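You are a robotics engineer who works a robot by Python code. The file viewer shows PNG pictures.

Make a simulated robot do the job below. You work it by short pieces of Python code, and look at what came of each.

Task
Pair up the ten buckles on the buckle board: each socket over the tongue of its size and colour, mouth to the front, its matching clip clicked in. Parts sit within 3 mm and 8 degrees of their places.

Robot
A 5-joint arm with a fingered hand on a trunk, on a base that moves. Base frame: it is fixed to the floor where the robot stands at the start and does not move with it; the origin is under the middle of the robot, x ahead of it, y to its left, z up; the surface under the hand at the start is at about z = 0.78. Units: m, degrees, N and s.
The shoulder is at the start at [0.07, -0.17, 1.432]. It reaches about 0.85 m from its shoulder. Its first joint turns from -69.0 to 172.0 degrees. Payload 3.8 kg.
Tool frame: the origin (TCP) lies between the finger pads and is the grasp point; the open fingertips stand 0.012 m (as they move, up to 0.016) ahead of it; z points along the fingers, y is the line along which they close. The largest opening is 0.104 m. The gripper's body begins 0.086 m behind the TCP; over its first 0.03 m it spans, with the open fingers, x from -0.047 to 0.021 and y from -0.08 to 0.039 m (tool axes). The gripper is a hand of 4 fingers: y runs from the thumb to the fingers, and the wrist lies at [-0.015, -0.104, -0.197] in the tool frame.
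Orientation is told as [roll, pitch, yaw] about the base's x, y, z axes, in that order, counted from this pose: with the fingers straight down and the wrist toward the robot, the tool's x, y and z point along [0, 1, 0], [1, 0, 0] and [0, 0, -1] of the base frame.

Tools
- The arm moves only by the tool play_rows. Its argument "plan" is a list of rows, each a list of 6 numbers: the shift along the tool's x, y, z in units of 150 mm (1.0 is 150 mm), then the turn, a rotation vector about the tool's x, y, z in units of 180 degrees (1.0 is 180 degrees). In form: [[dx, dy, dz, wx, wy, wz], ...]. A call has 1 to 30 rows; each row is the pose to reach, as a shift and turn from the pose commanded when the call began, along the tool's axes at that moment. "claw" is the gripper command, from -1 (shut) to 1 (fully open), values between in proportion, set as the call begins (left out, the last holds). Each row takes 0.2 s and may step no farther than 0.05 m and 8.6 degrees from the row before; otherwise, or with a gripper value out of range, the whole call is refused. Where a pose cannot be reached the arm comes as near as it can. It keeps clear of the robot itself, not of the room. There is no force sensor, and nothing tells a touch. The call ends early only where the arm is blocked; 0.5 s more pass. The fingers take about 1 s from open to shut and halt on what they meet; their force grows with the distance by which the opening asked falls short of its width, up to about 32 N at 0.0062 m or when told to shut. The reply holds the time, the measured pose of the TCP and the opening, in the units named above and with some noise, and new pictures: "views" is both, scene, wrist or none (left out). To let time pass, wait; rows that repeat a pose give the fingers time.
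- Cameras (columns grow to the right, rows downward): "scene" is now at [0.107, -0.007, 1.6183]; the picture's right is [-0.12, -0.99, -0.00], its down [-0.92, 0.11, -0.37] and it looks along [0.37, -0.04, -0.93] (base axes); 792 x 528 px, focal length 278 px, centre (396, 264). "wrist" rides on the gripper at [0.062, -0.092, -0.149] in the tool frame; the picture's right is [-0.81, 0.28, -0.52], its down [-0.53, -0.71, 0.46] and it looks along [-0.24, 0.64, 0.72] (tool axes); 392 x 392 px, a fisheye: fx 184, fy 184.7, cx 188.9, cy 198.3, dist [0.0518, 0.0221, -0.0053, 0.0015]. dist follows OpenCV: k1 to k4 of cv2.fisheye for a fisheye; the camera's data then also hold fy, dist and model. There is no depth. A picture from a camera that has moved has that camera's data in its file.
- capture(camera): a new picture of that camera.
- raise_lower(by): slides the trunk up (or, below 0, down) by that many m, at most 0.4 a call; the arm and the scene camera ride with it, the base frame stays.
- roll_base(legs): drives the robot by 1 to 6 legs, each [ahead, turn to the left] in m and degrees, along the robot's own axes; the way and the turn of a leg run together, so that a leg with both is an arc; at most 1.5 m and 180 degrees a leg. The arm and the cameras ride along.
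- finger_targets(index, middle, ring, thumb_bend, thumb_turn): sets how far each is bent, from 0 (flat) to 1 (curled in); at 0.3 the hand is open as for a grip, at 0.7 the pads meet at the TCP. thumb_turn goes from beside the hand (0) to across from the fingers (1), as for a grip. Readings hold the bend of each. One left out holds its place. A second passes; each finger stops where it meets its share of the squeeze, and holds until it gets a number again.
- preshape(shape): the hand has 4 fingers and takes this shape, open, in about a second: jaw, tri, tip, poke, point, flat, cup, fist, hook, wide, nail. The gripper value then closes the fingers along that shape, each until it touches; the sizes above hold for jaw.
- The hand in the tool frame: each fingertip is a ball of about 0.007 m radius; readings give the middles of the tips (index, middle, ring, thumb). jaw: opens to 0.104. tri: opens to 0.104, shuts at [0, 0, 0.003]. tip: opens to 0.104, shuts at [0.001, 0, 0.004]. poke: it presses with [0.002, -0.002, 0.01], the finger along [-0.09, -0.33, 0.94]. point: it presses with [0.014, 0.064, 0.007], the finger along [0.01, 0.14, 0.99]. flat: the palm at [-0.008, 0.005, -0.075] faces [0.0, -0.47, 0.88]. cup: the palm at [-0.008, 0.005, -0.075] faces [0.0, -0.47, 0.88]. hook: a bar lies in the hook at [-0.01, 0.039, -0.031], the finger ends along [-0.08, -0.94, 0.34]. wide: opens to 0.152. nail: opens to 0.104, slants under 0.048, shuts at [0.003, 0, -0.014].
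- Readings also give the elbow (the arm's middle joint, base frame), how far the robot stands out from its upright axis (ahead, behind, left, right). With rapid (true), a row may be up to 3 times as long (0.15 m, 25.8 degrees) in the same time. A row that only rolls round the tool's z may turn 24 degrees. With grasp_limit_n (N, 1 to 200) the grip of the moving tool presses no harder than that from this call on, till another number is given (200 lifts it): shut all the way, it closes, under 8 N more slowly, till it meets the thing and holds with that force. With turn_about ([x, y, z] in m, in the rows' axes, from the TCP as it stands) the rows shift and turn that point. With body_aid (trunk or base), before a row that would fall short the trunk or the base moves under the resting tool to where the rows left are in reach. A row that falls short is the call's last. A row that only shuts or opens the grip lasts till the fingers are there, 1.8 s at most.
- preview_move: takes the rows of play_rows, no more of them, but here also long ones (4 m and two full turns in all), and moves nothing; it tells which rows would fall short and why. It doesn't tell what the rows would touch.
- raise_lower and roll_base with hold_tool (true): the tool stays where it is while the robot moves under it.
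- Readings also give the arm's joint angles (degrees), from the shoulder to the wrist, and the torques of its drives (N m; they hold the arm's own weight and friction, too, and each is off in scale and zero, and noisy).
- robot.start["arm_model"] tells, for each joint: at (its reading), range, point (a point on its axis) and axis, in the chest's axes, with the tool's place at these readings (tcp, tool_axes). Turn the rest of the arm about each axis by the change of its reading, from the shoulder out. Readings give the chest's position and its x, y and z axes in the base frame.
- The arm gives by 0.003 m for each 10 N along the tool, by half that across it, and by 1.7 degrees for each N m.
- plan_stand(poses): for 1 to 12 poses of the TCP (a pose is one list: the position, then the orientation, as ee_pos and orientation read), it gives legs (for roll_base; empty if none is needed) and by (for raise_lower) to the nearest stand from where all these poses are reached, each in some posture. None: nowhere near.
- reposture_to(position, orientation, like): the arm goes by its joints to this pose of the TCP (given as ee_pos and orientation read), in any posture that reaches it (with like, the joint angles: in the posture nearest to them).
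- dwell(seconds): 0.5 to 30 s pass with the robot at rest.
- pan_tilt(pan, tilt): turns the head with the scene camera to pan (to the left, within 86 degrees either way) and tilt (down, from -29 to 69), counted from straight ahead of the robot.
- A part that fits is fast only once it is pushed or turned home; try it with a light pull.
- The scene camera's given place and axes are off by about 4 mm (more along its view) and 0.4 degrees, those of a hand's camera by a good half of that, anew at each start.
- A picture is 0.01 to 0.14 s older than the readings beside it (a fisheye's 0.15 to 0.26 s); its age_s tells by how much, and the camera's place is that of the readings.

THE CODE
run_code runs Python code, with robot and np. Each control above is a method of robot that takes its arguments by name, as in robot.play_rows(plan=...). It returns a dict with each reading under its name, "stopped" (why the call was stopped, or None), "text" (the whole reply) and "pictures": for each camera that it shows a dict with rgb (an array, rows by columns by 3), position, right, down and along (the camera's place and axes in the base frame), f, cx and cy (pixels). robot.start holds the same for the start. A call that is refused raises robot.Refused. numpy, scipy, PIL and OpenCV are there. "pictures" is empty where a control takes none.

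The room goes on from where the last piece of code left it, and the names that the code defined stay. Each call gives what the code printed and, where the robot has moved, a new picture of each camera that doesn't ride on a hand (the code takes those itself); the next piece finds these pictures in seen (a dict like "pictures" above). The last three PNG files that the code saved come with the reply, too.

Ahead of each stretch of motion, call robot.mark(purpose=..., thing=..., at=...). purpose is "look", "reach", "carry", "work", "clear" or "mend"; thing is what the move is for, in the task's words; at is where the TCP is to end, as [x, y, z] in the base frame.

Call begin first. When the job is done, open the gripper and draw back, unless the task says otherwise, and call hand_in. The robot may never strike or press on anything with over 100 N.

Request:
begin()

```text
The code runs in /workdir/runs/start0.
clock: 0.0
ee_pos: [0.399, -0.3002, 1.0811]
orientation: [0.0, 0.0, 0.1]
gripper_width: 0.1035
shape: jaw
bend: [0.3, 0.3, 0.3, 0.3, 0.97]
fingertips: [[0.0065, 0.0586, 0.003], [-0.0108, 0.0583, 0.004], [-0.0279, 0.0588, 0.0], [-0.0007, -0.0587, 0.002]]
joint angles: [-53.0, 121.0, 0.0, 132.8, 0.0, -42.8, 121.0]
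joint torques: [8.42, 6.22, 0.35, 0.17, -0.07, -0.42, 0.13]
elbow: [0.2269, -0.4627, 1.513]
trunk travel left (down, up): [-0.885, 0.055]
robot x, y, heading: [-0.0007, 0.0037, 0.2]
stands out: [0.475, 0.272, 0.309, 0.541]
chest position: [0.0009, -0.0, 1.4333]
chest axes: [[1.0, 0.0, 0.0], [0.0, 1.0, 0.0002], [0.0, -0.0002, 1.0]]
head pan, tilt: [-6.7, 68.0]
at 0 s; pictures: scene
```

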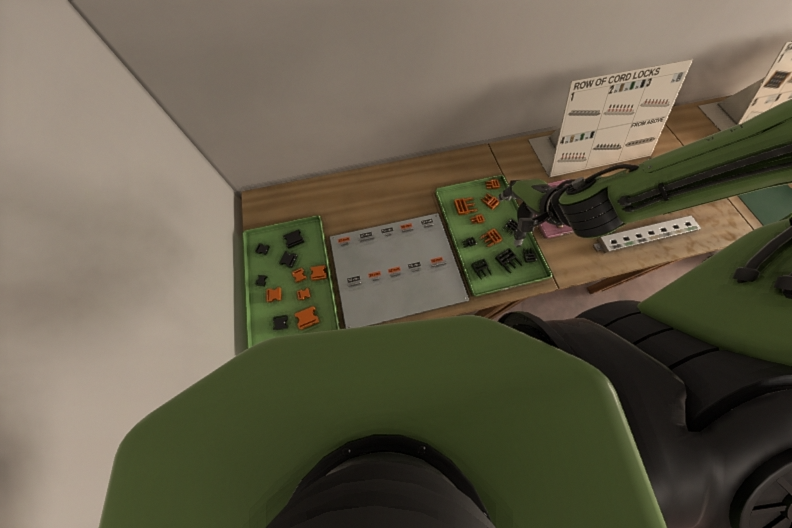

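```python
import numpy as np, cv2, json
from PIL import Image
s=robot.start
for k,v in s.items():
    if k!='pictures': print(k, v)
for c,p in s['pictures'].items():
    print(c,{k:v for k,v in p.items() if k!='rgb'})
p=s['pictures']['scene']
im=Image.fromarray(p['rgb']).crop((230,150,570,360)).resize((1700,1050),Image.LANCZOS); im.save('a.png')
r=robot.capture(camera='wrist')
print(r.keys())
w=r['pictures']['wrist']
print({k:v for k,v in w.items() if k!='rgb'})
Image.fromarray(w['rgb']).resize((1176,1176),Image.LANCZOS).save('w.png')
```

```text
stopped None
text clock: 0.0
ee_pos: [0.399, -0.3002, 1.0811]
orientation: [0.0, 0.0, 0.1]
gripper_width: 0.1035
shape: jaw
bend: [0.3, 0.3, 0.3, 0.3, 0.97]
fingertips: [[0.0065, 0.0586, 0.003], [-0.0108, 0.0583, 0.004], [-0.0279, 0.0588, 0.0], [-0.0007, -0.0587, 0.002]]
joint angles: [-53.0, 121.0, 0.0, 132.8, 0.0, -42.8, 121.0]
joint torques: [8.42, 6.22, 0.35, 0.17, -0.07, -0.42, 0.13]
elbow: [0.2269, -0.4627, 1.513]
trunk travel left (down, up): [-0.885, 0.055]
robot x, y, heading: [-0.0007, 0.0037, 0.2]
stands out: [0.475, 0.272, 0.309, 0.541]
chest position: [0.0009, -0.0, 1.4333]
chest axes: [[1.0, 0.0, 0.0], [0.0, 1.0, 0.0002], [0.0, -0.0002, 1.0]]
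head pan, tilt: [-6.7, 68.0]
clock 0.0
ee_pos [0.399, -0.3002, 1.0811]
orientation [0.0, 0.0, 0.1]
gripper_width 0.1035
shape jaw
bend [0.3, 0.3, 0.3, 0.3, 0.97]
fingertips [[0.0065, 0.0586, 0.003], [-0.0108, 0.0583, 0.004], [-0.0279, 0.0588, 0.0], [-0.0007, -0.0587, 0.002]]
joint angles [-53.0, 121.0, 0.0, 132.8, 0.0, -42.8, 121.0]
joint torques [8.42, 6.22, 0.35, 0.17, -0.07, -0.42, 0.13]
elbow [0.2269, -0.4627, 1.513]
trunk travel left (down, up) [-0.885, 0.055]
robot x, y, heading [-0.0007, 0.0037, 0.2]
stands out [0.475, 0.272, 0.309, 0.541]
chest position [0.0009, -0.0, 1.4333]
chest axes [[1.0, 0.0, 0.0], [0.0, 1.0, 0.0002], [0.0, -0.0002, 1.0]]
head pan, tilt [-6.7, 68.0]
arm_model {'at': [-52.99, 120.97, 0.0, 132.82, 0.0, -42.81, 120.97], 'range': [[-66.0, 170.0], [-23.0, 147.0], [0.0, 0.0], [2.0, 144.0], [0.0, 0.0], [-115.0, 115.0], [-172.0, 172.0]], 'point': [[0.0699, -0.1001, 0.0001], [0.0699, -0.1692, 0.0001], [0.1118, -0.2566, 0.0317], [0.2273, -0.4603, 0.0817], [0.2631, -0.4261, 0.0001], [0.2944, -0.3138, -0.1534], [0.3275, -0.3138, -0.1973]], 'axis': [[0.0, -1.0, 0.0002], [-0.602, 0.0002, 0.7985], [0.0, 0.0, 0.0], [0.6847, 0.5147, 0.516], [0.0, 0.0, 0.0], [0.6847, 0.5147, 0.516], [0.6019, 0.0, -0.7986]], 'slides': [False, False, False, False, False, False, False], 'tcp': [0.3988, -0.2988, -0.3506], 'tool_axes': [[-0.0001, 1.0, -0.0001], [1.0, 0.0001, 0.0001], [0.0001, -0.0001, -1.0]]}
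scene {'position': array([ 0.107 , -0.007 ,  1.6183]), 'right': array([-1.159e-01, -9.933e-01, -2.000e-04]), 'down': array([-0.9212,  0.1075, -0.374 ]), 'along': array([ 0.3715, -0.0431, -0.9274]), 'f': 278.1, 'cx': 396.0, 'cy': 264.0, 'age_s': 0.076}
wrist {'position': array([ 0.3055, -0.237 ,  1.2296]), 'right': array([ 0.2759, -0.8102,  0.5172]), 'down': array([-0.7123, -0.5337, -0.4559]), 'along': array([ 0.6454, -0.2426, -0.7243]), 'f': 184.0, 'cx': 188.9, 'cy': 198.3, 'fy': 184.7, 'dist': array([ 0.0518,  0.0221, -0.0053,  0.0015]), 'model': 'fisheye', 'age_s': 0.228}
dict_keys(['stopped', 'text', 'taken', 'pictures'])
{'position': array([ 0.3055, -0.237 ,  1.2296]), 'right': array([ 0.2759, -0.8102,  0.5172]), 'down': array([-0.7123, -0.5337, -0.4559]), 'along': array([ 0.6454, -0.2426, -0.7243]), 'f': 184.0, 'cx': 188.9, 'cy': 198.3, 'fy': 184.7, 'dist': array([ 0.0518,  0.0221, -0.0053,  0.0015]), 'model': 'fisheye', 'age_s': 0.228}
at 0 s; pictures: a.png, w.png
```

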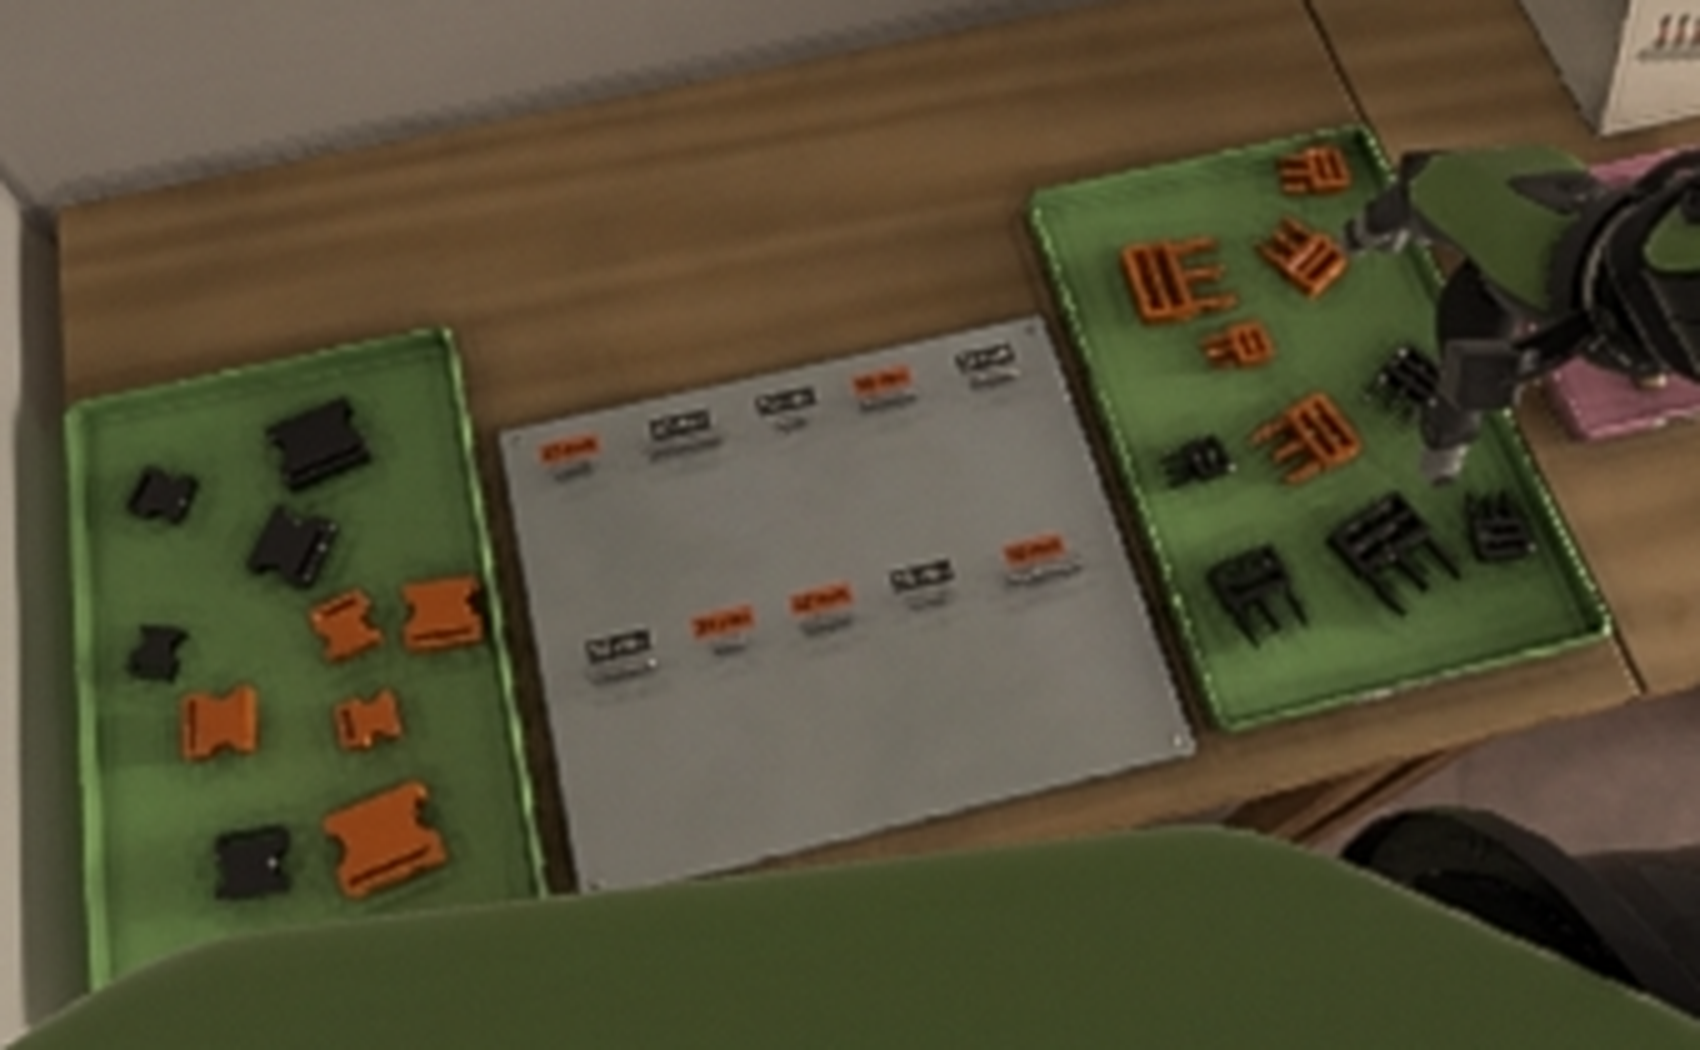

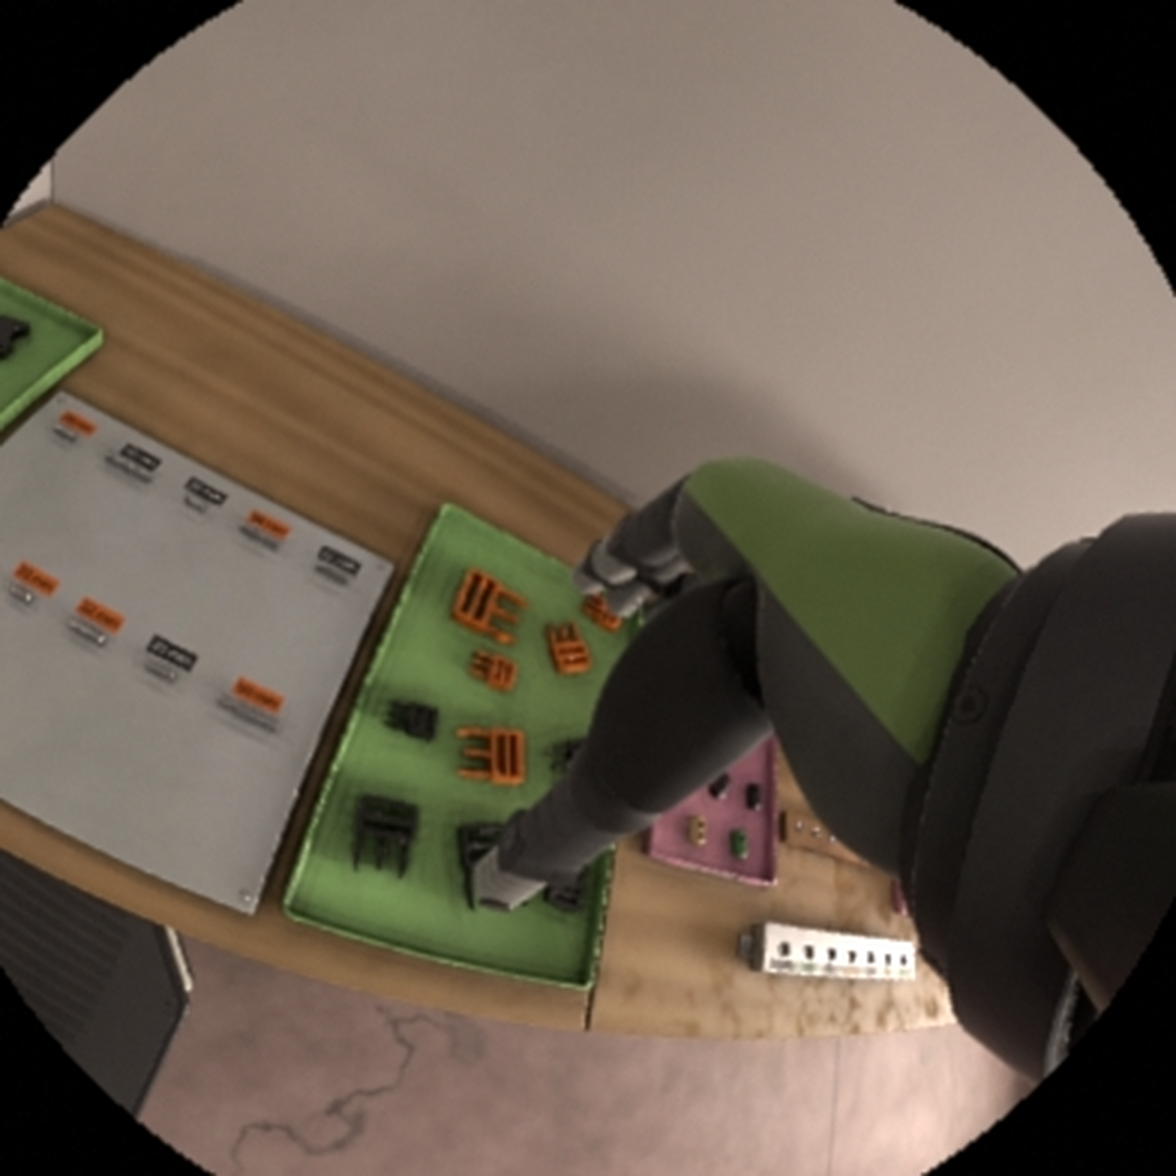

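```python
import time
def cap(cam,n=1):
    acc=None;ps=[]
    for i in range(n):
        r=robot.capture(camera=cam); p=r['pictures'][cam]
        ps.append(p)
    q=dict(ps[-1]); q['rgb']=np.mean([p['rgb'].astype(np.float32) for p in ps],0)
    for k in ['position','right','down','along']:
        q[k]=np.mean([p[k] for p in ps],0)
    q['all']=ps
    return q
def proj(p,X):
    X=np.asarray(X,float); d=X-p['position']
    x=d@p['right'];y=d@p['down'];z=d@p['along']
    if p.get('model')=='fisheye':
        r=np.hypot(x,y)+1e-12; th=np.arctan2(r,z); k=p['dist']
        td=th*(1+k[0]*th**2+k[1]*th**4+k[2]*th**6+k[3]*th**8)
        return np.stack([p['cx']+p['f']*td*x/r,p['cy']+p['fy']*td*y/r],-1)
    return np.stack([p['cx']+p['f']*x/z,p['cy']+p['f']*y/z],-1)
def ray(p,uv):
    uv=np.asarray(uv,float)
    if p.get('model')=='fisheye':
        a=(uv[...,0]-p['cx'])/p['f'];b=(uv[...,1]-p['cy'])/p['fy'];td=np.hypot(a,b)+1e-12;th=td.copy();k=p['dist']
        for i in range(20):
            th=th-(th*(1+k[0]*th**2+k[1]*th**4+k[2]*th**6+k[3]*th**8)-td)/(1+3*k[0]*th**2+5*k[1]*th**4+7*k[2]*th**6+9*k[3]*th**8)
        x=np.sin(th)*a/td;y=np.sin(th)*b/td;z=np.cos(th)
    else:
        x=(uv[...,0]-p['cx'])/p['f'];y=(uv[...,1]-p['cy'])/p['f'];z=np.ones_like(x)
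    d=x[...,None]*p['right']+y[...,None]*p['down']+z[...,None]*p['along']
    return d/np.linalg.norm(d,axis=-1,keepdims=True)
def hit(p,uv,z):
    d=ray(p,uv); t=(z-p['position'][2])/d[...,2]
    return p['position']+t[...,None]*d
def ortho(p,x0,x1,y0,y1,z,res=0.0005,grid=0.05,gain=1.0,gamma=1.0):
    xs=np.arange(x1,x0,-res);ys=np.arange(y1,y0,-res)
    X=np.stack(np.broadcast_arrays(xs[:,None],ys[None,:],z),-1)
    uv=proj(p,X).astype(np.float32)
    im=cv2.remap(p['rgb'].astype(np.float32),uv[...,0],uv[...,1],cv2.INTER_CUBIC)
    im=np.clip(255*(np.clip(im*gain,0,255)/255)**gamma,0,255).astype(np.uint8).copy()
    if grid:
        for x in np.arange(np.ceil(x0/grid)*grid,x1,grid):
            r=int(round((x1-x)/res)); cv2.line(im,(0,r),(12,r),(255,255,0),1); cv2.putText(im,'%.3f'%x,(14,r+4),0,0.4,(255,255,0),1)
        for y in np.arange(np.ceil(y0/grid)*grid,y1,grid):
            c=int(round((y1-y)/res)); cv2.line(im,(c,0),(c,12),(255,255,0),1); cv2.putText(im,'%.3f'%y,(c-18,24),0,0.4,(255,255,0),1)
    return im
def save(im,n): Image.fromarray(np.clip(im,0,255).astype(np.uint8)).save(n)
t=time.time()
S0=cap('scene',12); print(time.time()-t)
print([ (np.round(p['position'],4).tolist(),p['age_s']) for p in S0['all'][:4]])
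print(np.std([p['rgb'].astype(float) for p in S0['all']],0).mean())
W0=cap('wrist',12)
print([ (np.round(p['position'],4).tolist(),p['age_s']) for p in W0['all'][:4]])
print(np.std([p['rgb'].astype(float) for p in W0['all']],0).mean())
save(ortho(S0,0.2,0.72,-0.45,0.5,0.78,gain=1.5),'a.png')
save(ortho(W0,0.2,0.72,-0.45,0.5,0.78,gain=1.3),'w.png')
print(robot.capture(camera='wrist')['text'])
```

```text
10.825935363769531
[([0.107, -0.007, 1.6183], 0.076), ([0.107, -0.007, 1.6183], 0.076), ([0.107, -0.007, 1.6183], 0.076), ([0.107, -0.007, 1.6183], 0.076)]
0.7157669234494018
[([0.3055, -0.237, 1.2296], 0.228), ([0.3055, -0.237, 1.2296], 0.228), ([0.3055, -0.237, 1.2296], 0.228), ([0.3055, -0.237, 1.2296], 0.228)]
4.864752072583995
taken
at 0 s; pictures: a.png, w.png
```

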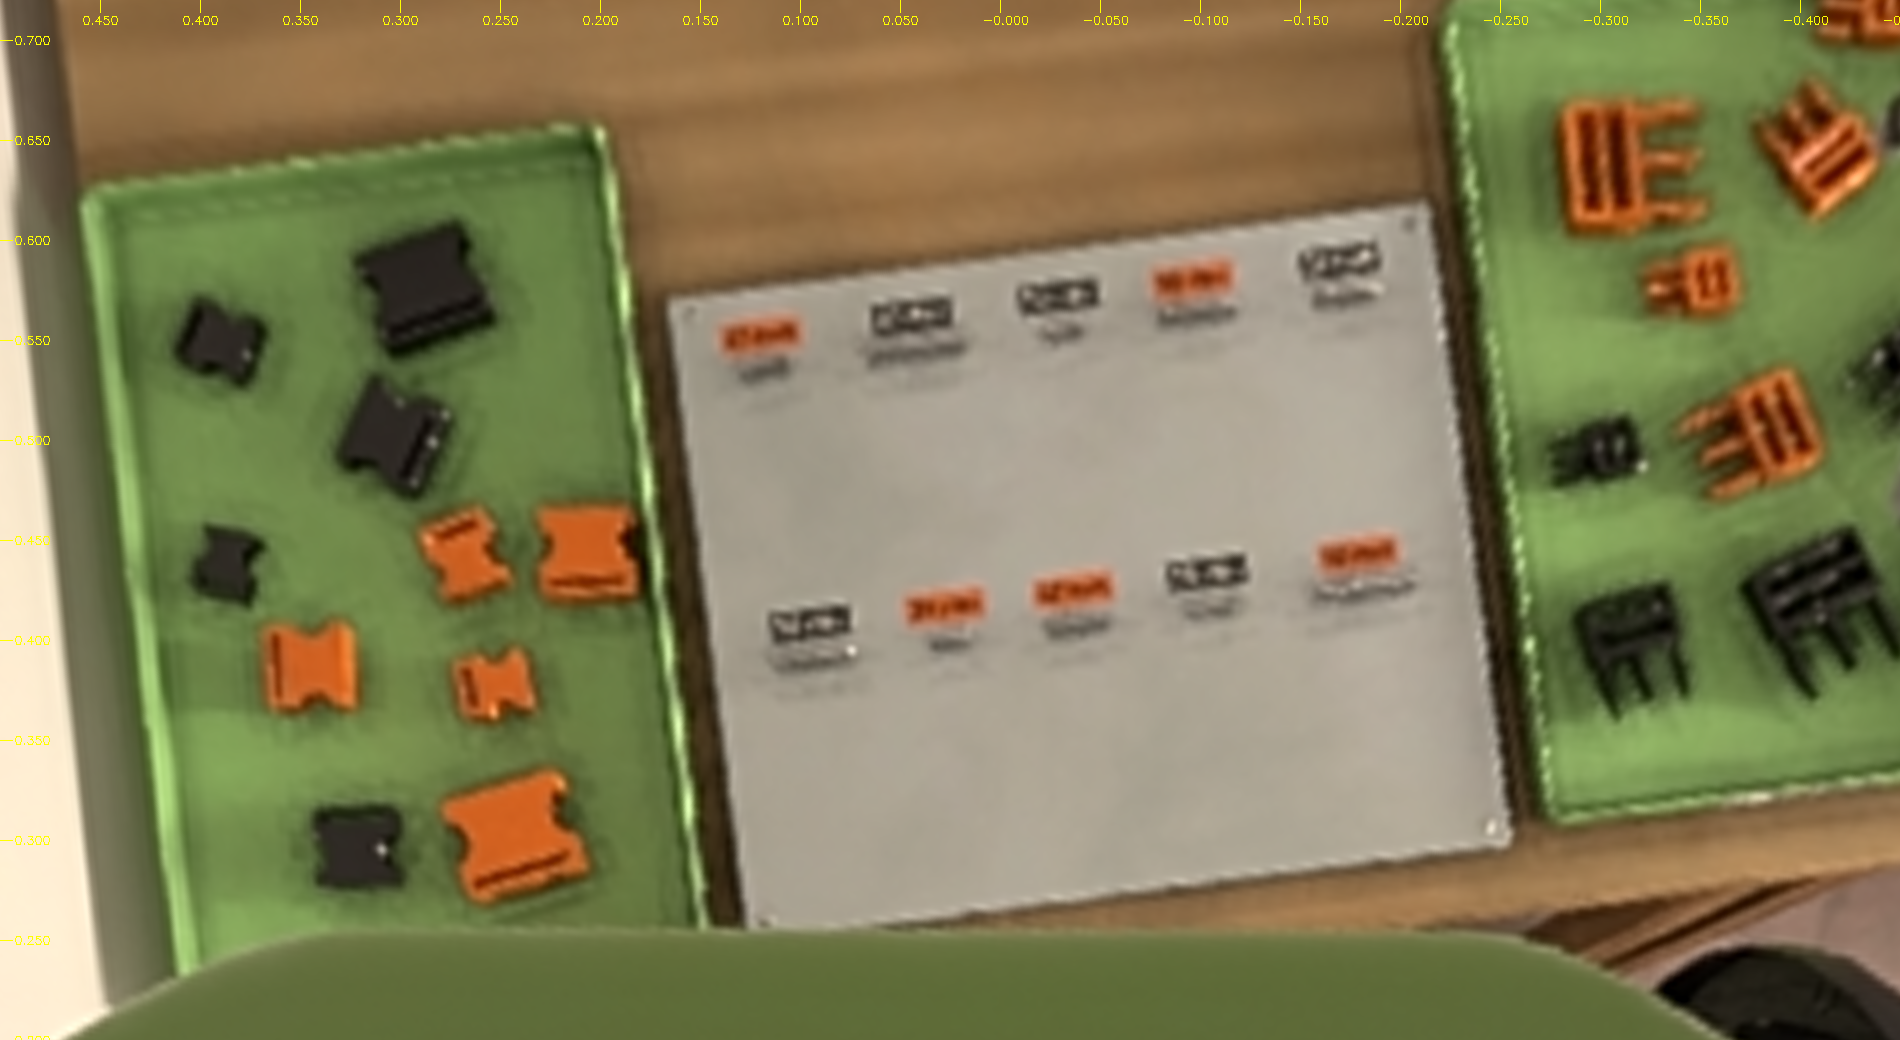

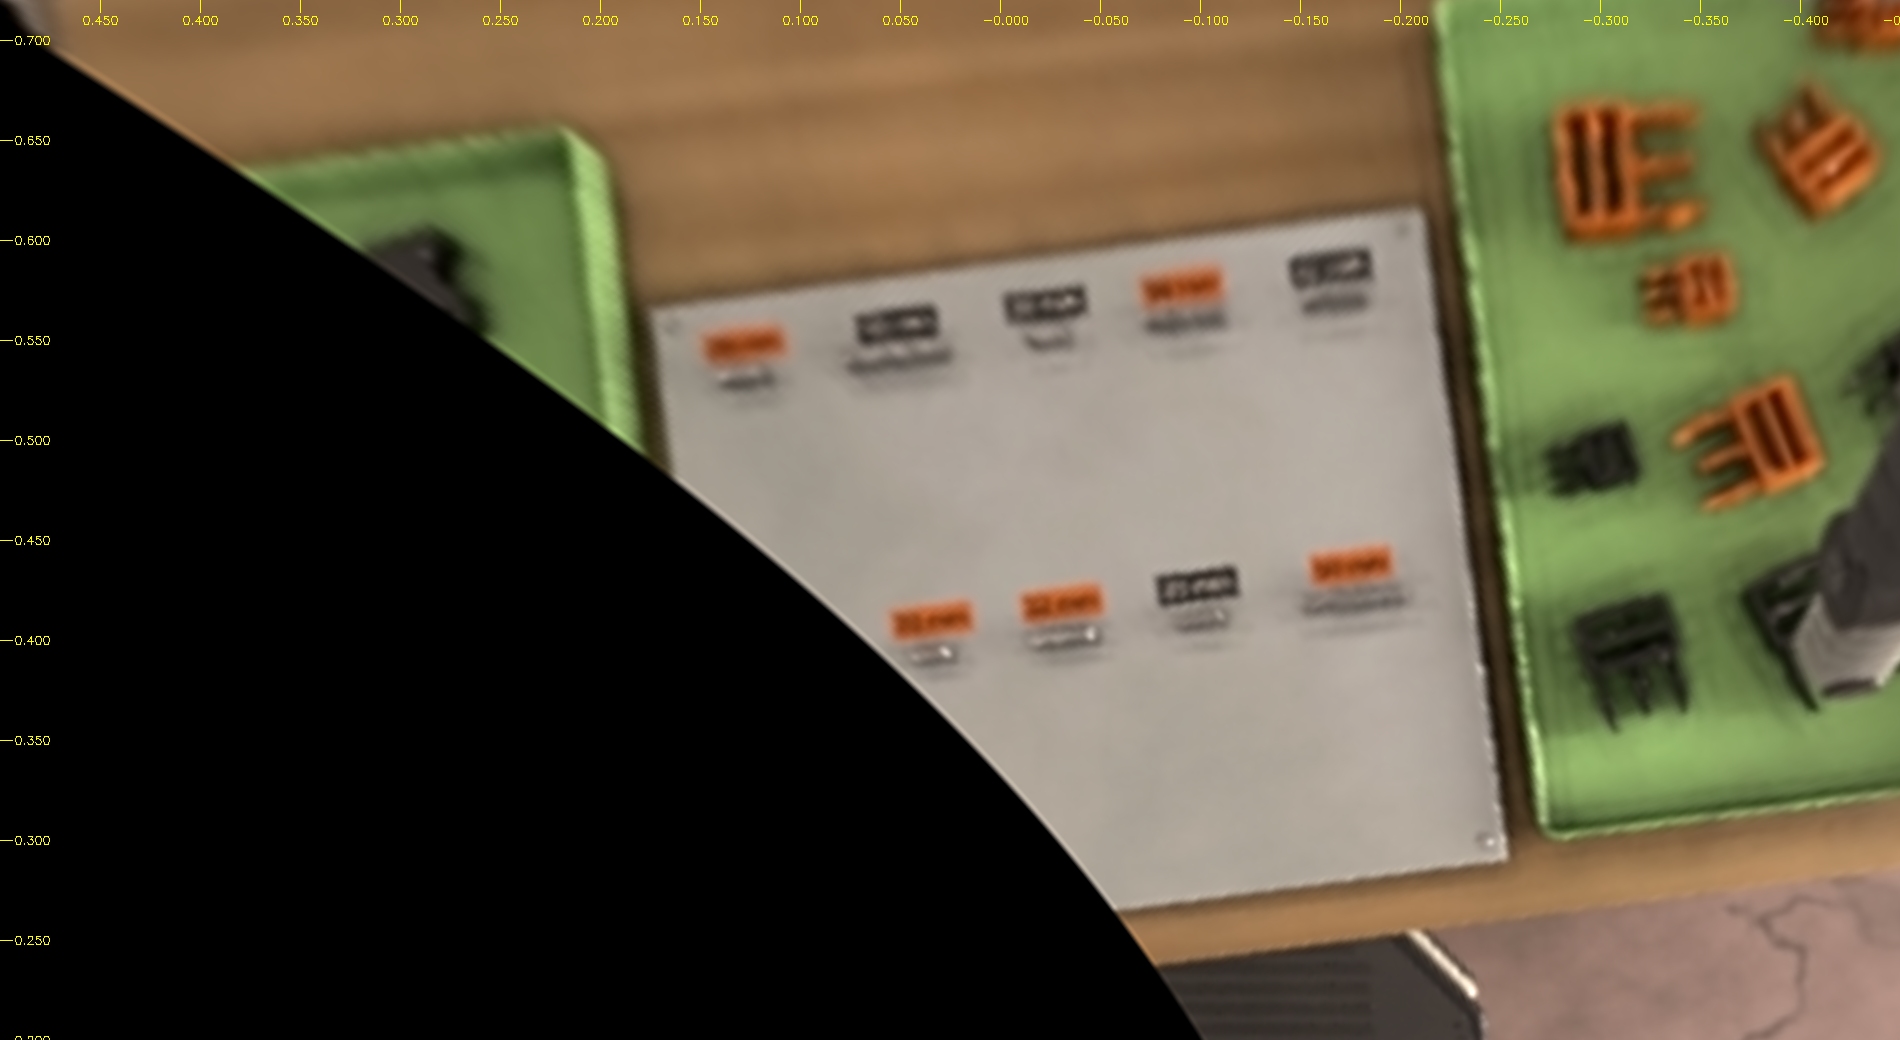

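```python
from scipy.spatial.transform import Rotation as Rot
from scipy.optimize import least_squares
AM=robot.start['arm_model']
JI=[0,1,3,5,6]
def fk_chest(q):
    R=np.eye(3);t=np.zeros(3);pts=[]
    for k,i in enumerate(JI):
        a=np.array(AM['axis'][i]);a=a/np.linalg.norm(a);p=np.array(AM['point'][i])
        pts.append(R@p+t)
        Ri=Rot.from_rotvec(a*np.radians(q[k]-AM['at'][i])).as_matrix()
        t=t+R@(p-Ri@p);R=R@Ri
    return R@np.array(AM['tcp'])+t, R@np.array(AM['tool_axes']).T, pts
R0=np.array([[0,1,0],[1,0,0],[0,0,-1.]]).T
def ori2R(o): return Rot.from_euler('xyz',o,degrees=True).as_matrix()@R0
def R2ori(R): return Rot.from_matrix(R@R0.T).as_euler('xyz',degrees=True)
def row(p0,R0_,p1,R1):
    return list(R0_.T@(np.array(p1)-p0)/0.15)+list(Rot.from_matrix(R0_.T@R1).as_rotvec()/np.pi)
p0=np.array(s['ee_pos']);Rr=ori2R(s['orientation'])
for tgt,o in [([0.4,-0.3,0.95],[0,0,0]),([0.4,-0.3,0.85],[0,0,0]),([0.4,-0.1,1.08],[0,0,0]),([0.4,-0.3,1.08],[0,0,30]),([0.4,0,0.8],[0,0,7]),([0.4,0,0.8],[0,0,97]),([0.4,0.3,0.8],[0,0,97])]:
    r=robot.preview_move(plan=[row(p0,Rr,tgt,ori2R(o))])
    print(tgt,o,r['text'])
    print('  ',robot.plan_stand(poses=[tgt+o])['text'])
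```

```text
[0.4, -0.3, 0.95] [0, 0, 0] would fall short: row 1 (row 1: the arm can't take that pose from this posture; short by 0.13 m and 0.0 degrees; no clear posture reaches the last pose from here; with body_aid the robot looks for a place from which the rows are in reach)
fingertips at the last pose, as now bent (base frame): [[0.458, -0.293, 0.948], [0.459, -0.31, 0.947], [0.459, -0.327, 0.951], [0.341, -0.299, 0.949]]
   legs: [[0.075, 0.0]]
by: -0.1
[0.4, -0.3, 0.85] [0, 0, 0] would fall short: row 1 (row 1: the arm can't take that pose from this posture; short by 0.23 m and 0.0 degrees; no clear posture reaches the last pose from here; it does with the tool turned by [-11.0, -11.0, 0.0] degrees about the base axes; with body_aid the robot looks for a place from which the rows are in reach)
fingertips at the last pose, as now bent (base frame): [[0.458, -0.293, 0.848], [0.459, -0.31, 0.847], [0.459, -0.327, 0.851], [0.341, -0.299, 0.849]]
   legs: [[0.0, -90.0], [0.15, 0.0], [0.0, 90.0]]
by: 0.0
[0.4, -0.1, 1.08] [0, 0, 0] would fall short: row 1 (row 1: the arm can't take that pose from this posture; short by 0.197 m and 0.0 degrees; no clear posture reaches the last pose from here; with body_aid the robot looks for a place from which the rows are in reach)
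fingertips at the last pose, as now bent (base frame): [[0.458, -0.093, 1.078], [0.459, -0.11, 1.077], [0.459, -0.127, 1.081], [0.341, -0.099, 1.079]]
   legs: None
by: None
[0.4, -0.3, 1.08] [0, 0, 30] would fall short: row 1 (row 1: the arm can't take that pose from this posture; short by 0.001 m and 19.0 degrees; no clear posture reaches the last pose from here; it does with the tool turned by [13.0, 7.0, 0.0] degrees about the base axes; with body_aid the robot looks for a place from which the rows are in reach)
fingertips at the last pose, as now bent (base frame): [[0.447, -0.265, 1.078], [0.456, -0.279, 1.077], [0.465, -0.294, 1.081], [0.349, -0.328, 1.079]]
   legs: None
by: None
[0.4, 0, 0.8] [0, 0, 7] would fall short: row 1 (row 1: the arm can't take that pose from this posture; short by 0.41 m and 7.0 degrees; no clear posture reaches the last pose from here; with body_aid the robot looks for a place from which the rows are in reach)
fingertips at the last pose, as now bent (base frame): [[0.457, 0.014, 0.798], [0.46, -0.003, 0.797], [0.462, -0.02, 0.801], [0.342, -0.006, 0.799]]
   legs: [[0.0, -45.0], [-0.1061, 0.0], [0.0, 60.0]]
by: -0.2
[0.4, 0, 0.8] [0, 0, 97] would fall short: row 1 (row 1: the arm can't take that pose from this posture; short by 0.41 m and 97.0 degrees; no clear posture reaches the last pose from here; with body_aid the robot looks for a place from which the rows are in reach)
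fingertips at the last pose, as now bent (base frame): [[0.387, 0.058, 0.798], [0.404, 0.061, 0.797], [0.421, 0.063, 0.801], [0.407, -0.057, 0.799]]
   legs: None
by: None
[0.4, 0.3, 0.8] [0, 0, 97] would fall short: row 1 (row 1: the arm can't take that pose from this posture; short by 0.661 m and 97.0 degrees; no clear posture reaches the last pose from here; with body_aid the robot looks for a place from which the rows are in reach)
fingertips at the last pose, as now bent (base frame): [[0.388, 0.358, 0.798], [0.405, 0.361, 0.797], [0.422, 0.363, 0.801], [0.408, 0.243, 0.799]]
   legs: None
by: None
at 0 s; pictures: scene
```

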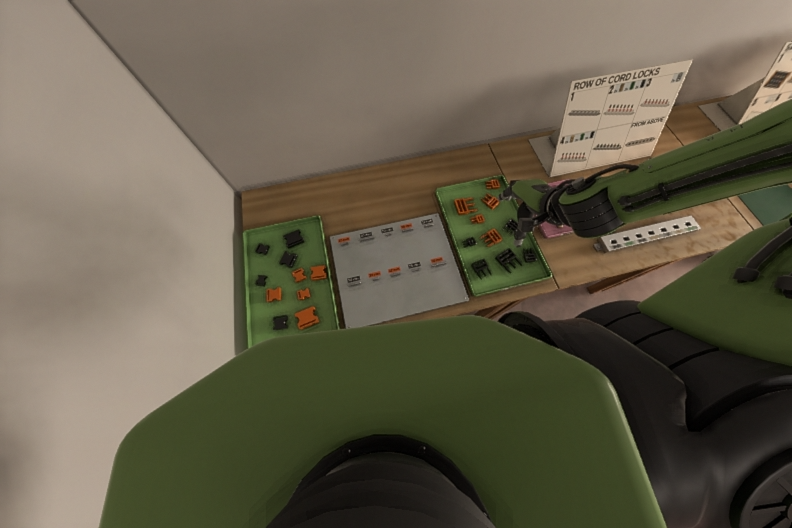

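```python
AX=np.array([np.array(AM['axis'][i])/np.linalg.norm(AM['axis'][i]) for i in JI]);PT=np.array([AM['point'][i] for i in JI]);AT=np.array([AM['at'][i] for i in JI])
LO=np.array([AM['range'][i][0] for i in JI]);HI=np.array([AM['range'][i][1] for i in JI])
TCP0=np.array(AM['tcp']);TA0=np.array(AM['tool_axes']).T
print(TA0)
def rod(a,th):
    K=np.array([[0,-a[2],a[1]],[a[2],0,-a[0]],[-a[1],a[0],0]])
    return np.eye(3)+np.sin(th)[...,None,None]*K+(1-np.cos(th))[...,None,None]*(K@K)
def fkv(Q):
    Q=np.atleast_2d(Q);n=len(Q)
    R=np.tile(np.eye(3),(n,1,1));t=np.zeros((n,3));pts=[];axs=[]
    for k in range(5):
        pts.append(R@PT[k]+t);axs.append(R@AX[k])
        Ri=rod(AX[k],np.radians(Q[:,k]-AT[k]))
        t=t+np.einsum('nij,nj->ni',R,PT[k]-Ri@PT[k]);R=R@Ri
    return R@TCP0+t,R@TA0,np.stack(pts,1),np.stack(axs,1)
for q in [[0,0,0,0,0],[0,0,90,0,0],[0,90,0,0,0],[90,0,0,0,0]]:
    P,R,pts,axs=fkv(np.array(q,float));print(q,P.round(3),'\n',R[0].round(2),'\n',pts[0].round(3),'\n',axs[0].round(2))
def ikv(XY,Rt,Q0,it=40):
    # xy and full orientation, z free
    Q=Q0.copy()
    for i in range(it):
        P,R,pts,axs=fkv(Q)
        e=np.concatenate([(XY-P[:,:2]),0.3*Rot.from_matrix(Rt@R.transpose(0,2,1)).as_rotvec()],1)
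        J=np.concatenate([np.cross(axs,P[:,None]-pts)[:,:,:2],0.3*axs],2).transpose(0,2,1)
        JT=J.transpose(0,2,1)
        dq=np.linalg.solve(JT@J+1e-5*np.eye(5),(JT@e[...,None]))[...,0]
        dq=np.degrees(dq);m=np.abs(dq).max(1,keepdims=True);dq*=np.minimum(1,20/(m+1e-9))
        Q=np.clip(Q+dq,LO,HI)
    P,R,pts,axs=fkv(Q)
    e=np.concatenate([(XY-P[:,:2]),0.3*Rot.from_matrix(Rt@R.transpose(0,2,1)).as_rotvec()],1)
    return Q,P,np.linalg.norm(e,axis=1)
rng=np.random.default_rng(0)
Q=rng.uniform(LO,HI,(3000000,5))
P,R,pts,axs=fkv(Q)
m=R[:,2,2]<-np.cos(np.radians(8))
print(m.sum())
Qs,Ps,Rs=Q[m],P[m],R[m]
yaw=np.degrees(np.arctan2(Rs[:,1,1],Rs[:,0,1]))
import matplotlib
```

```text
[[-1.e-04  1.e+00  1.e-04]
 [ 1.e+00  1.e-04 -1.e-04]
 [-1.e-04  1.e-04 -1.e+00]]
[0, 0, 0, 0, 0] [[ 0.035 -0.154 -0.843]] 
 [[-0.   0.8 -0.6]
 [ 1.  -0.  -0. ]
 [-0.  -0.6 -0.8]] 
 [[ 0.07  -0.1    0.   ]
 [ 0.07  -0.169  0.   ]
 [ 0.1   -0.169 -0.339]
 [ 0.07  -0.169 -0.623]
 [ 0.07  -0.169 -0.678]] 
 [[ 0. -1.  0.]
 [-1.  0. -0.]
 [ 0. -1.  0.]
 [ 0. -1.  0.]
 [ 0. -0. -1.]]
[0, 0, 90, 0, 0] [[ 0.603 -0.154 -0.404]] 
 [[ 0.   0.6  0.8]
 [ 1.   0.  -0. ]
 [-0.   0.8 -0.6]] 
 [[ 0.07  -0.1    0.   ]
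 [ 0.07  -0.169  0.   ]
 [ 0.1   -0.169 -0.339]
 [ 0.383 -0.169 -0.369]
 [ 0.438 -0.169 -0.369]] 
 [[ 0. -1.  0.]
 [-1.  0. -0.]
 [ 0. -1.  0.]
 [ 0. -1.  0.]
 [ 1. -0.  0.]]
[0, 90, 0, 0, 0] [[ 0.035 -1.013 -0.015]] 
 [[-0.   0.8 -0.6]
 [-0.  -0.6 -0.8]
 [-1.   0.   0. ]] 
 [[ 0.07  -0.1    0.   ]
 [ 0.07  -0.169  0.   ]
 [ 0.1   -0.509  0.   ]
 [ 0.07  -0.792  0.   ]
 [ 0.07  -0.847  0.   ]] 
 [[ 0. -1.  0.]
 [-1.  0. -0.]
 [ 0.  0.  1.]
 [ 0.  0.  1.]
 [ 0. -1.  0.]]
[90, 0, 0, 0, 0] [[ 0.913 -0.154 -0.035]] 
 [[ 0.   0.6  0.8]
 [ 1.   0.  -0. ]
 [-0.   0.8 -0.6]] 
 [[ 0.07  -0.1    0.   ]
 [ 0.07  -0.169  0.   ]
 [ 0.409 -0.169  0.03 ]
 [ 0.693 -0.169  0.   ]
 [ 0.748 -0.169  0.   ]] 
 [[ 0. -1.  0.]
 [ 0. -0. -1.]
 [-0. -1.  0.]
 [-0. -1.  0.]
 [ 1. -0.  0.]]
12220
Traceback (most recent call last):
  File "code4", line 40, in <module>
    import matplotlib
ModuleNotFoundError: No module named 'matplotlib'
at 0 s; pictures: none, as the robot has not moved
```

```python
from scipy.spatial import cKDTree
feat=np.c_[Ps[:,:2],0.15*np.cos(np.radians(yaw)),0.15*np.sin(np.radians(yaw))]
tree=cKDTree(feat)
def solve_vert(x,y,yw,k=6):
    # arrays -> list of solutions
    f=np.c_[x,y,0.15*np.cos(np.radians(yw)),0.15*np.sin(np.radians(yw))]
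    _,idx=tree.query(f,k=k)
    n=len(x)
    Rt=Rot.from_euler('z',np.repeat(yw,k)[:,None],degrees=True).as_matrix()@R0
    Q,P,e=ikv(np.repeat(np.c_[x,y],k,0),Rt,Qs[idx.ravel()],25)
    return Q.reshape(n,k,5),P.reshape(n,k,3),e.reshape(n,k)
xs=np.arange(0.75,0.15,-0.05);ys=np.arange(0.3,-0.75,-0.05)
for yw in [-90,-60,-30,0,30,60,90,120,150,180]:
    X,Y=np.meshgrid(xs,ys,indexing='ij')
    Q,P,e=solve_vert(X.ravel(),Y.ravel(),np.full(X.size,yw))
    z=np.where(e<1e-3,P[...,2],9).min(1).reshape(X.shape)
    print('yaw',yw); print('     '+' '.join('%4d'%round(y*100) for y in ys))
    for i,x in enumerate(xs):
        if (z[i]<8).any(): print('%4d '%round(x*100)+' '.join('%4d'%round(v*100) if v<8 else '   .' for v in z[i]))
```

```text
-64    .    .    5
  35    .    .    .    .    .    .    .    .    .    .    .    .    .  -39  -47  -54  -59  -66    .    .    .
  30    .    .    .    .    .    .    .    .    .    .    .    .    .  -40  -47  -53  -59  -65    .    .    .
  25    .    .    .    .    .    .    .    .    .    .    .    .    .    .  -45  -50  -55  -62    .    .    .
  20    .    .    .    .    .    .    .    .    .    .    .    .    .    .    .    .    .    .  -70  -51  -49
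yaw -30
       30   25   20   15   10    5    0   -5  -10  -15  -20  -25  -30  -35  -40  -45  -50  -55  -60  -65  -70
  70    .    .    .    .    .    .    .    .    .    .    .    .    .    .  -45   -7   -8    .    .    .    .
  65    .    .    .    .    .    .    .    .    .    .    .    .    .  -42  -55    1    1   -1    .    .    .
  60    .    .    .    .    .    .    .    .    .    .    .    .    .  -50  -61    .    7    5    2    .    .
  55    .    .    .    .    .    .    .    .    .    .    .    .  -37  -54    .    .    .   10    7    2    .
  50    .    .    .    .    .    .    .    .    .    .    .    .  -42  -57    .    .    .    .   11    7    0
  45    .    .    .    .    .    .    .    .    .    .    .    .  -45  -58  -72    .    .  -41  -40  -37  -33
  40    .    .    .    .    .    .    .    .    .    .    .    .  -46  -57  -74  -43  -43  -43  -42  -40  -37
  35    .    .    .    .    .    .    .    .    .    .    .    .  -45  -54  -67  -44  -45  -45  -45  -43  -40
  30    .    .    .    .    .    .    .    .    .    .    .    .  -42  -49  -58  -48  -49  -49  -48  -46  -43
  25    .    .    .    .    .    .    .    .    .    .    .    .    .    .    .  -70  -56  -54  -52  -50  -47
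  20    .    .    .    .    .    .    .    .    .    .    .    .    .    .    .  -77  -66  -60  -57  -54  -50
yaw 0
       30   25   20   15   10    5    0   -5  -10  -15  -20  -25  -30  -35  -40  -45  -50  -55  -60  -65  -70
  75    .    .    .    .    .    .    .    .    .    5    .    .    .    .    .    .    .    .    .    .    .
  70    .    .    .    .    .    .    .    .    .   14    .    .    .    .    .    .    .    .    .    .    .
  65    .    .    .    .    .    .   18   19   21   19   21   20   18    .  -21  -18  -11    .    .    .    .
  60    .    .    .    .    .   21   23   25    .   26   26   25   24  -27  -27  -25  -23  -18    .    .    .
  55    .    .    .    .    .    .    .    .    .    .    .    .    .  -31  -31  -30  -29  -27  -21    .    .
  50    .    .    .    .    .    .    .    .    .    .    .    .  -32  -33  -34  -35  -34  -32  -29  -23    .
  45    .    .    .    .    .    .    .    .    .    .    .  -32  -34  -36  -37  -38  -38  -37  -35  -30  -20
  40    .    .    .    .    .    .    .    .    .    .    .  -32  -35  -38  -40  -42  -42  -41  -39  -36  -29
  35    .    .    .    .    .    .    .    .    .    .    .    .  -37  -41  -44  -45  -46  -45  -43  -40  -34
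  30    .    .    .    .    .    .    .    .    .    .    .    .  -40  -45  -48  -49  -50  -49  -47  -44  -39
  25    .    .    .    .    .    .    .    .    .  -58    .    .  -47  -51  -53  -53  -53  -52  -50  -47  -42
  20    .    .    .    .    .    .    .    .  -51  -77  -50  -53  -55  -56  -57  -57  -56  -55  -53  -49  -44
yaw 30
       30   25   20   15   10    5    0   -5  -10  -15  -20  -25  -30  -35  -40  -45  -50  -55  -60  -65  -70
  70    .    .    .    .  -42    .    .    .    .    .    .    .    .    .    .    .    .    .    .    .    .
  65    .    .    .    .    .  -43    .    .    .    .    .    .    .    .    .    .    .    .    .    .    .
  60    .    .    .    .    .  -52  -28    .    .    .    .    .    .    .    .    .    .    .    .    .    .
  55    .    .    .    .    .  -57  -40    .    .    .    .    .  -17  -20  -22  -21  -17    .    .    .    .
  50    .    .    .    .    .  -59  -45    .    .    .    .  -21  -26  -29  -30  -30  -28  -24    .    .    .
  45    .    .    .    .    .  -61  -48    .    .    .  -20  -27  -32  -34  -36  -36  -35  -32  -26    .    .
  40    .    .    .    .    .    .    .  -34    .    .  -26  -32  -36  -39  -40  -40  -40  -37  -33  -26    .
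  35    .    .    .    .  -74    .    .    .    .    .    .  -35  -40  -42  -44  -44  -44  -42  -38  -32    .
  30    .    .    .    .  -77    .    .    .    .    .    .  -39  -43  -46  -47  -48  -47  -45  -42  -37  -27
  25    .    .    .    .    .    .    .    .    .    .    .  -42  -46  -49  -50  -50  -50  -48  -45  -40  -32
  20    .    .    .    .    .    .    .    .    .    .    .  -45  -49  -51  -52  -53  -52  -50  -47  -43  -35
yaw 60
       30   25   20   15   10    5    0   -5  -10  -15  -20  -25  -30  -35  -40  -45  -50  -55  -60  -65  -70
  50    .    .    .    .    .    .    .    .    .    .    .    .  -15  -21  -22  -20  -12    .    .    .    .
  45    .    .    .    .    .    .    .    .    .    .    .  -23  -28  -31  -32  -31  -28  -22    .    .    .
  40    .    .    .    .    .    .    .    .    .    .  -24  -31  -35  -37  -38  -37  -35  -31  -23    .    .
  35    .    .    .    .    .    .    .    .    .  -17  -31  -36  -39  -41  -42  -42  -40  -37  -31    .    .
  30    .    .    .    .    .    .    .    .    .    .  -35  -40  -43  -45  -45  -45  -44  -41  -36  -27    .
  25    .    .    .    .    .    .    .    .    .    .  -38  -42  -45    .    .    .    .    .    .  -33    .
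  20    .    .    .    .    .    .    .    .    .    5   15    .    .    .    .    .    .    .    .    .    .
yaw 90
       30   25   20   15   10    5    0   -5  -10  -15  -20  -25  -30  -35  -40  -45  -50  -55  -60  -65  -70
  45    .    .    .    .    .    .    .    .    .    .    .    .  -21  -26  -27  -26  -21    .    .    .    .
  40    .    .    .    .    .    .    .    .    .    .    .  -27  -32  -35  -35  -35  -32  -26    .    .    .
  35    .    .    .    .    .    .    .    .    .    .  -27  -35  -38  -40  -41    .    .    .    .    .    .
  30    .    .    .    .    .    .    .    .    .  -21  -34  -39  -42    .    .    .    .    .    .    .    .
  25    .    .    .    .    .    .    .    .    .   -3  -38   13   18    .    .    .    .    .    .    .    .
  20    .    .    .    .    .    .    .    .    .    0    8   14   19    .    .    .    .    .    .    .    .
yaw 120
       30   25   20   15   10    5    0   -5  -10  -15  -20  -25  -30  -35  -40  -45  -50  -55  -60  -65  -70
  45    .    .    .    .    .    .    .    .    .    .    .    .  -19  -28  -30    .    .    .    .    .    .
  40    .    .    .    .    .    .    .    .    .    .    .  -23  -33    .    .    .    .    .    .    .    .
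  35    .    .    .    .    .    .    .    .    .    .    .  -34    .    .    .    .    .    .    .    .    .
  30    .    .    .    .    .    .    .    .    .    .  -32  -39   14    .    .    .    .    .    .    .    .
  25    .    .    .    .    .    .    .    .    .    .  -37    9    .    .    .    .    .    .    .    .    .
  20    .    .    .    .    .    .    .    .    .    .    3   10    .    .    .    .    .    .    .    .    .
yaw 150
       30   25   20   15   10    5    0   -5  -10  -15  -20  -25  -30  -35  -40  -45  -50  -55  -60  -65  -70
  30    .    .    .    .    .  -60    .    .    .    .    .    .    .    .    .    .    .    .    .  -31    .
  25    .    .    .    .    .  -66  -59    .    .    .    .    .    .    .    .    .    .    .    .    .    .
  20    .    .    .    .  -72  -70  -63    .    .    .    .    .    .    .    .    .    .    .    .    .    .
yaw 180
       30   25   20   15   10    5    0   -5  -10  -15  -20  -25  -30  -35  -40  -45  -50  -55  -60  -65  -70
  50    .    .    .    .    .    .  -46  -49    .    .    .    .  -50  -47    .    .    .    .    .    .    .
  45    .    .    .    .    .  -52  -55    .    .    .    .    .    .    .  -53  -49  -43    .    .    .    .
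  40    .    .    .    .    .    .    .    .    .    .    .    .    .    .    .    .    .  -46    .    .    .
  35    .    .    .    .    .    .    .    .    .    .    .    .    .    .    .    .    .    .  -46  -35    .
at 0 s; pictures: none, as the robot has not moved
```

```python
for dz in [0.005,0.01,0.02,0.03,0.04,0.05,0.06,0.08,-0.02,-0.04,-0.06]:
    n=max(1,int(abs(dz)/0.005))
    r=robot.preview_move(plan=[[0,0,dz*(i+1)/n/0.15,0,0,0] for i in range(n)])
    print(dz,r['text'].split('\n')[0])
print({k:v for k,v in r.items() if k!='pictures'})
for dy in [0.01,0.03,0.05,0.1,-0.03,-0.05,-0.1,-0.2]:
    n=max(1,int(abs(dy)/0.01))
    r=robot.preview_move(plan=[[dy*(i+1)/n/0.15,0,0,0,0,0] for i in range(n)])
    print('y',dy,r['text'].split('\n')[0])
for yw in [-150,-120,-90,-60]:
    X,Y=np.meshgrid(xs,ys,indexing='ij')
    Q,P,e=solve_vert(X.ravel(),Y.ravel(),np.full(X.size,yw))
    z=np.where(e<1e-3,P[...,2],9).min(1).reshape(X.shape)
    print('yaw',yw); print('     '+' '.join('%4d'%round(y*100) for y in ys))
    for i,x in enumerate(xs):
        if (z[i]<8).any(): print('%4d '%round(x*100)+' '.join('%4d'%round(v*100) if v<8 else '   .' for v in z[i]))
```

```text
trunk moved by -0.05 m; with body_aid the robot looks for a place from which the rows are in reach)
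0.06 would fall short: row 1, 2, 3, 4, 5, 6, 7, 8, 9, 10, 11, 12 (row 1: the arm can't take that pose from this posture; short by 0.004 m and 0.0 degrees; no clear posture reaches the last pose from here; with body_aid the robot looks for a place from which the rows are in reach)
0.08 would fall short: row 1, 2, 3, 4, 5, 6, 7, 8, 9, 10, 11, 12, 13, 14, 15, 16 (row 1: the arm can't take that pose from this posture; short by 0.004 m and 0.0 degrees; no clear posture reaches the last pose from here; with body_aid the robot looks for a place from which the rows are in reach)
-0.02 would fall short: row 1, 2, 3, 4 (row 1: the arm can't take that pose from this posture; short by 0.004 m and 0.0 degrees; no clear posture reaches the last pose from here; with body_aid the robot looks for a place from which the rows are in reach)
-0.04 would fall short: row 1, 2, 3, 4, 5, 6, 7, 8 (row 1: the arm can't take that pose from this posture; short by 0.004 m and 0.0 degrees; no clear posture reaches the last pose from here; with body_aid the robot looks for a place from which the rows are in reach)
-0.06 would fall short: row 1, 2, 3, 4, 5, 6, 7, 8, 9, 10, 11, 12 (row 1: the arm can't take that pose from this posture; short by 0.004 m and 0.0 degrees; no clear posture reaches the last pose from here; with body_aid the robot looks for a place from which the rows are in reach)
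{'stopped': None, 'text': "would fall short: row 1, 2, 3, 4, 5, 6, 7, 8, 9, 10, 11, 12 (row 1: the arm can't take that pose from this posture; short by 0.004 m and 0.0 degrees; no clear posture reaches the last pose from here; with body_aid the robot looks for a place from which the rows are in reach)\nfingertips at the last pose, as now bent (base frame): [[0.457, -0.293, 1.139], [0.458, -0.31, 1.138], [0.458, -0.327, 1.142], [0.34, -0.299, 1.14]]", 'would fall short': "row 1, 2, 3, 4, 5, 6, 7, 8, 9, 10, 11, 12 (row 1: the arm can't take that pose from this posture; short by 0.004 m and 0.0 degrees; no clear posture reaches the last pose from here; with body_aid the robot looks for a place from which the rows are in reach)", 'fingertips at the last pose, as now bent (base frame)': [[0.457, -0.293, 1.139], [0.458, -0.31, 1.138], [0.458, -0.327, 1.142], [0.34, -0.299, 1.14]]}
y 0.01 would fall short: row 1 (row 1: the arm can't take that pose from this posture; short by 0.007 m and 0.0 degrees; no clear posture reaches the last pose from here; with body_aid the robot looks for a place from which the rows are in reach)
y 0.03 would fall short: row 1, 2, 3 (row 1: the arm can't take that pose from this posture; short by 0.007 m and 0.0 degrees; no clear posture reaches the last pose from here; with body_aid the robot looks for a place from which the rows are in reach)
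y 0.05 would fall short: row 1, 2, 3, 4, 5 (row 1: the arm can't take that pose from this posture; short by 0.007 m and 0.0 degrees; no clear posture reaches the last pose from here; it does with the tool turned by [11.0, 11.0, 0.0] degrees about the base axes; with body_aid the robot looks for a place from which the rows are in reach)
y 0.1 would fall short: row 1, 2, 3, 4, 5, 6, 7, 8, 9, 10 (row 1: the arm can't take that pose from this posture; short by 0.007 m and 0.0 degrees; no clear posture reaches the last pose from here; with body_aid the robot looks for a place from which the rows are in reach)
y -0.03 would fall short: row 1, 2, 3 (row 1: the arm can't take that pose from this posture; short by 0.007 m and 0.0 degrees; no clear posture reaches the last pose from here; with body_aid the robot looks for a place from which the rows are in reach)
y -0.05 would fall short: row 1, 2, 3, 4, 5 (row 1: the arm can't take that pose from this posture; short by 0.007 m and 0.0 degrees; no clear posture reaches the last pose from here; it does with the tool turned by [-30.0, 0.0, 0.0] degrees about the base axes; with body_aid the robot looks for a place from which the rows are in reach)
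y -0.1 would fall short: row 1, 2, 3, 4, 5, 6, 7, 8, 9, 10 (row 1: the arm can't take that pose from this posture; short by 0.007 m and 0.0 degrees; no clear posture reaches the last pose from here; with body_aid the robot looks for a place from which the rows are in reach)
y -0.2 would fall short: row 1, 2, 3, 4, 5, 6, 7, 8, 9, 10, 11, 12, 13, 14, 15, 16, 17, 18, 19, 20 (row 1: the arm can't take that pose from this posture; short by 0.007 m and 0.0 degrees; no clear posture reaches the last pose from here; with body_aid the robot looks for a place from which the rows are in reach)
yaw -150
       30   25   20   15   10    5    0   -5  -10  -15  -20  -25  -30  -35  -40  -45  -50  -55  -60  -65  -70
  40    .    .    .    .    .    .    .    .    .    .    .    .    .    .    .    .  -50  -49  -44    .    .
  35    .    .    .    .    .    .    .    .    .    .    .    .    .    .    .  -58  -60  -58  -54  -48  -37
  30    .    .    .    .    .    .    .    .    .    .    .    .    .    .  -60  -65  -65  -63  -60  -54  -47
  25    .    .    .    .    .    .    .    .    .    .    .    .    .    .  -66  -69  -69  -67    .    .    .
  20    .    .    .    .    .    .    .    .    .    .    .    .    .  -61  -69  -73  -72    .    .    .    .
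yaw -120
       30   25   20   15   10    5    0   -5  -10  -15  -20  -25  -30  -35  -40  -45  -50  -55  -60  -65  -70
  40    .    .    .    .    .    .    .    .    .    .    .    .    .    .    .    .  -45  -49  -50  -48  -42
  35    .    .    .    .    .    .    .    .    .    .    .    .    .    .    .    .  -53  -57  -58  -56  -51
  30    .    .    .    .    .    .    .    .    .    .    .    .    .    .    .  -53  -59  -62  -63  -61  -56
  25    .    .    .    .    .    .    .    .    .    .    .    .    .    .    .  -57  -62  -65  -66  -64    .
  20    .    .    .    .    .    .    .    .    .    .    .    .    .    .  -53  -60  -65  -68  -69  -66    .
yaw -90
       30   25   20   15   10    5    0   -5  -10  -15  -20  -25  -30  -35  -40  -45  -50  -55  -60  -65  -70
  50    .    .    .    .    .    .    .    .    .    .    .    .    .    .    .    .    .  -36  -40  -39    .
  45    .    .    .    .    .    .    .    .    .    .    .    .    .    .    .    .  -42  -48  -51  -51  -47
  40    .    .    .    .    .    .    .    .    .    .    .    .    .    .    .  -43  -49  -54  -57  -57  -53
  35    .    .    .    .    .    .    .    .    .    .    .    .    .    .    .  -48  -54  -58  -61  -61    .
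  30    .    .    .    .    .    .    .    .    .    .    .    .    .    .  -44  -51  -56  -61  -64  -65    .
  25    .    .    .    .    .    .    .    .    .    .    .    .    .    .  -46  -53  -58  -62  -66  -67    .
  20    .    .    .    .    .    .    .    .    .    .    .    .    .    .  -47  -53  -58  -62  -66  -68    .
yaw -60
       30   25   20   15   10    5    0   -5  -10  -15  -20  -25  -30  -35  -40  -45  -50  -55  -60  -65  -70
  60    .    .    .    .    .    .    .    .    .    .    .    .    .    .    .    .  -33  -41  -41  -32    .
  55    .    .    .    .    .    .    .    .    .    .    .    .    .    .    .  -37  -46  -51  -51   -7  -12
  50    .    .    .    .    .    .    .    .    .    .    .    .    .    .  -34  -45  -53  -57    .    0   -4
  45    .    .    .    .    .    .    .    .    .    .    .    .    .    .  -42  -50  -56  -62    .    4    2
  40    .    .    .    .    .    .    .    .    .    .    .    .    .  -35  -45  -53  -59  -64    .    .    5
  35    .    .    .    .    .    .    .    .    .    .    .    .    .  -39  -47  -54  -59  -66    .    .    .
  30    .    .    .    .    .    .    .    .    .    .    .    .    .  -40  -47  -53  -59  -65    .    .    .
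  25    .    .    .    .    .    .    .    .    .    .    .    .    .    .  -45  -50  -55  -62    .    .    .
  20    .    .    .    .    .    .    .    .    .    .    .    .    .    .    .    .    .    .  -70  -51  -49
at 0 s; pictures: scene
```

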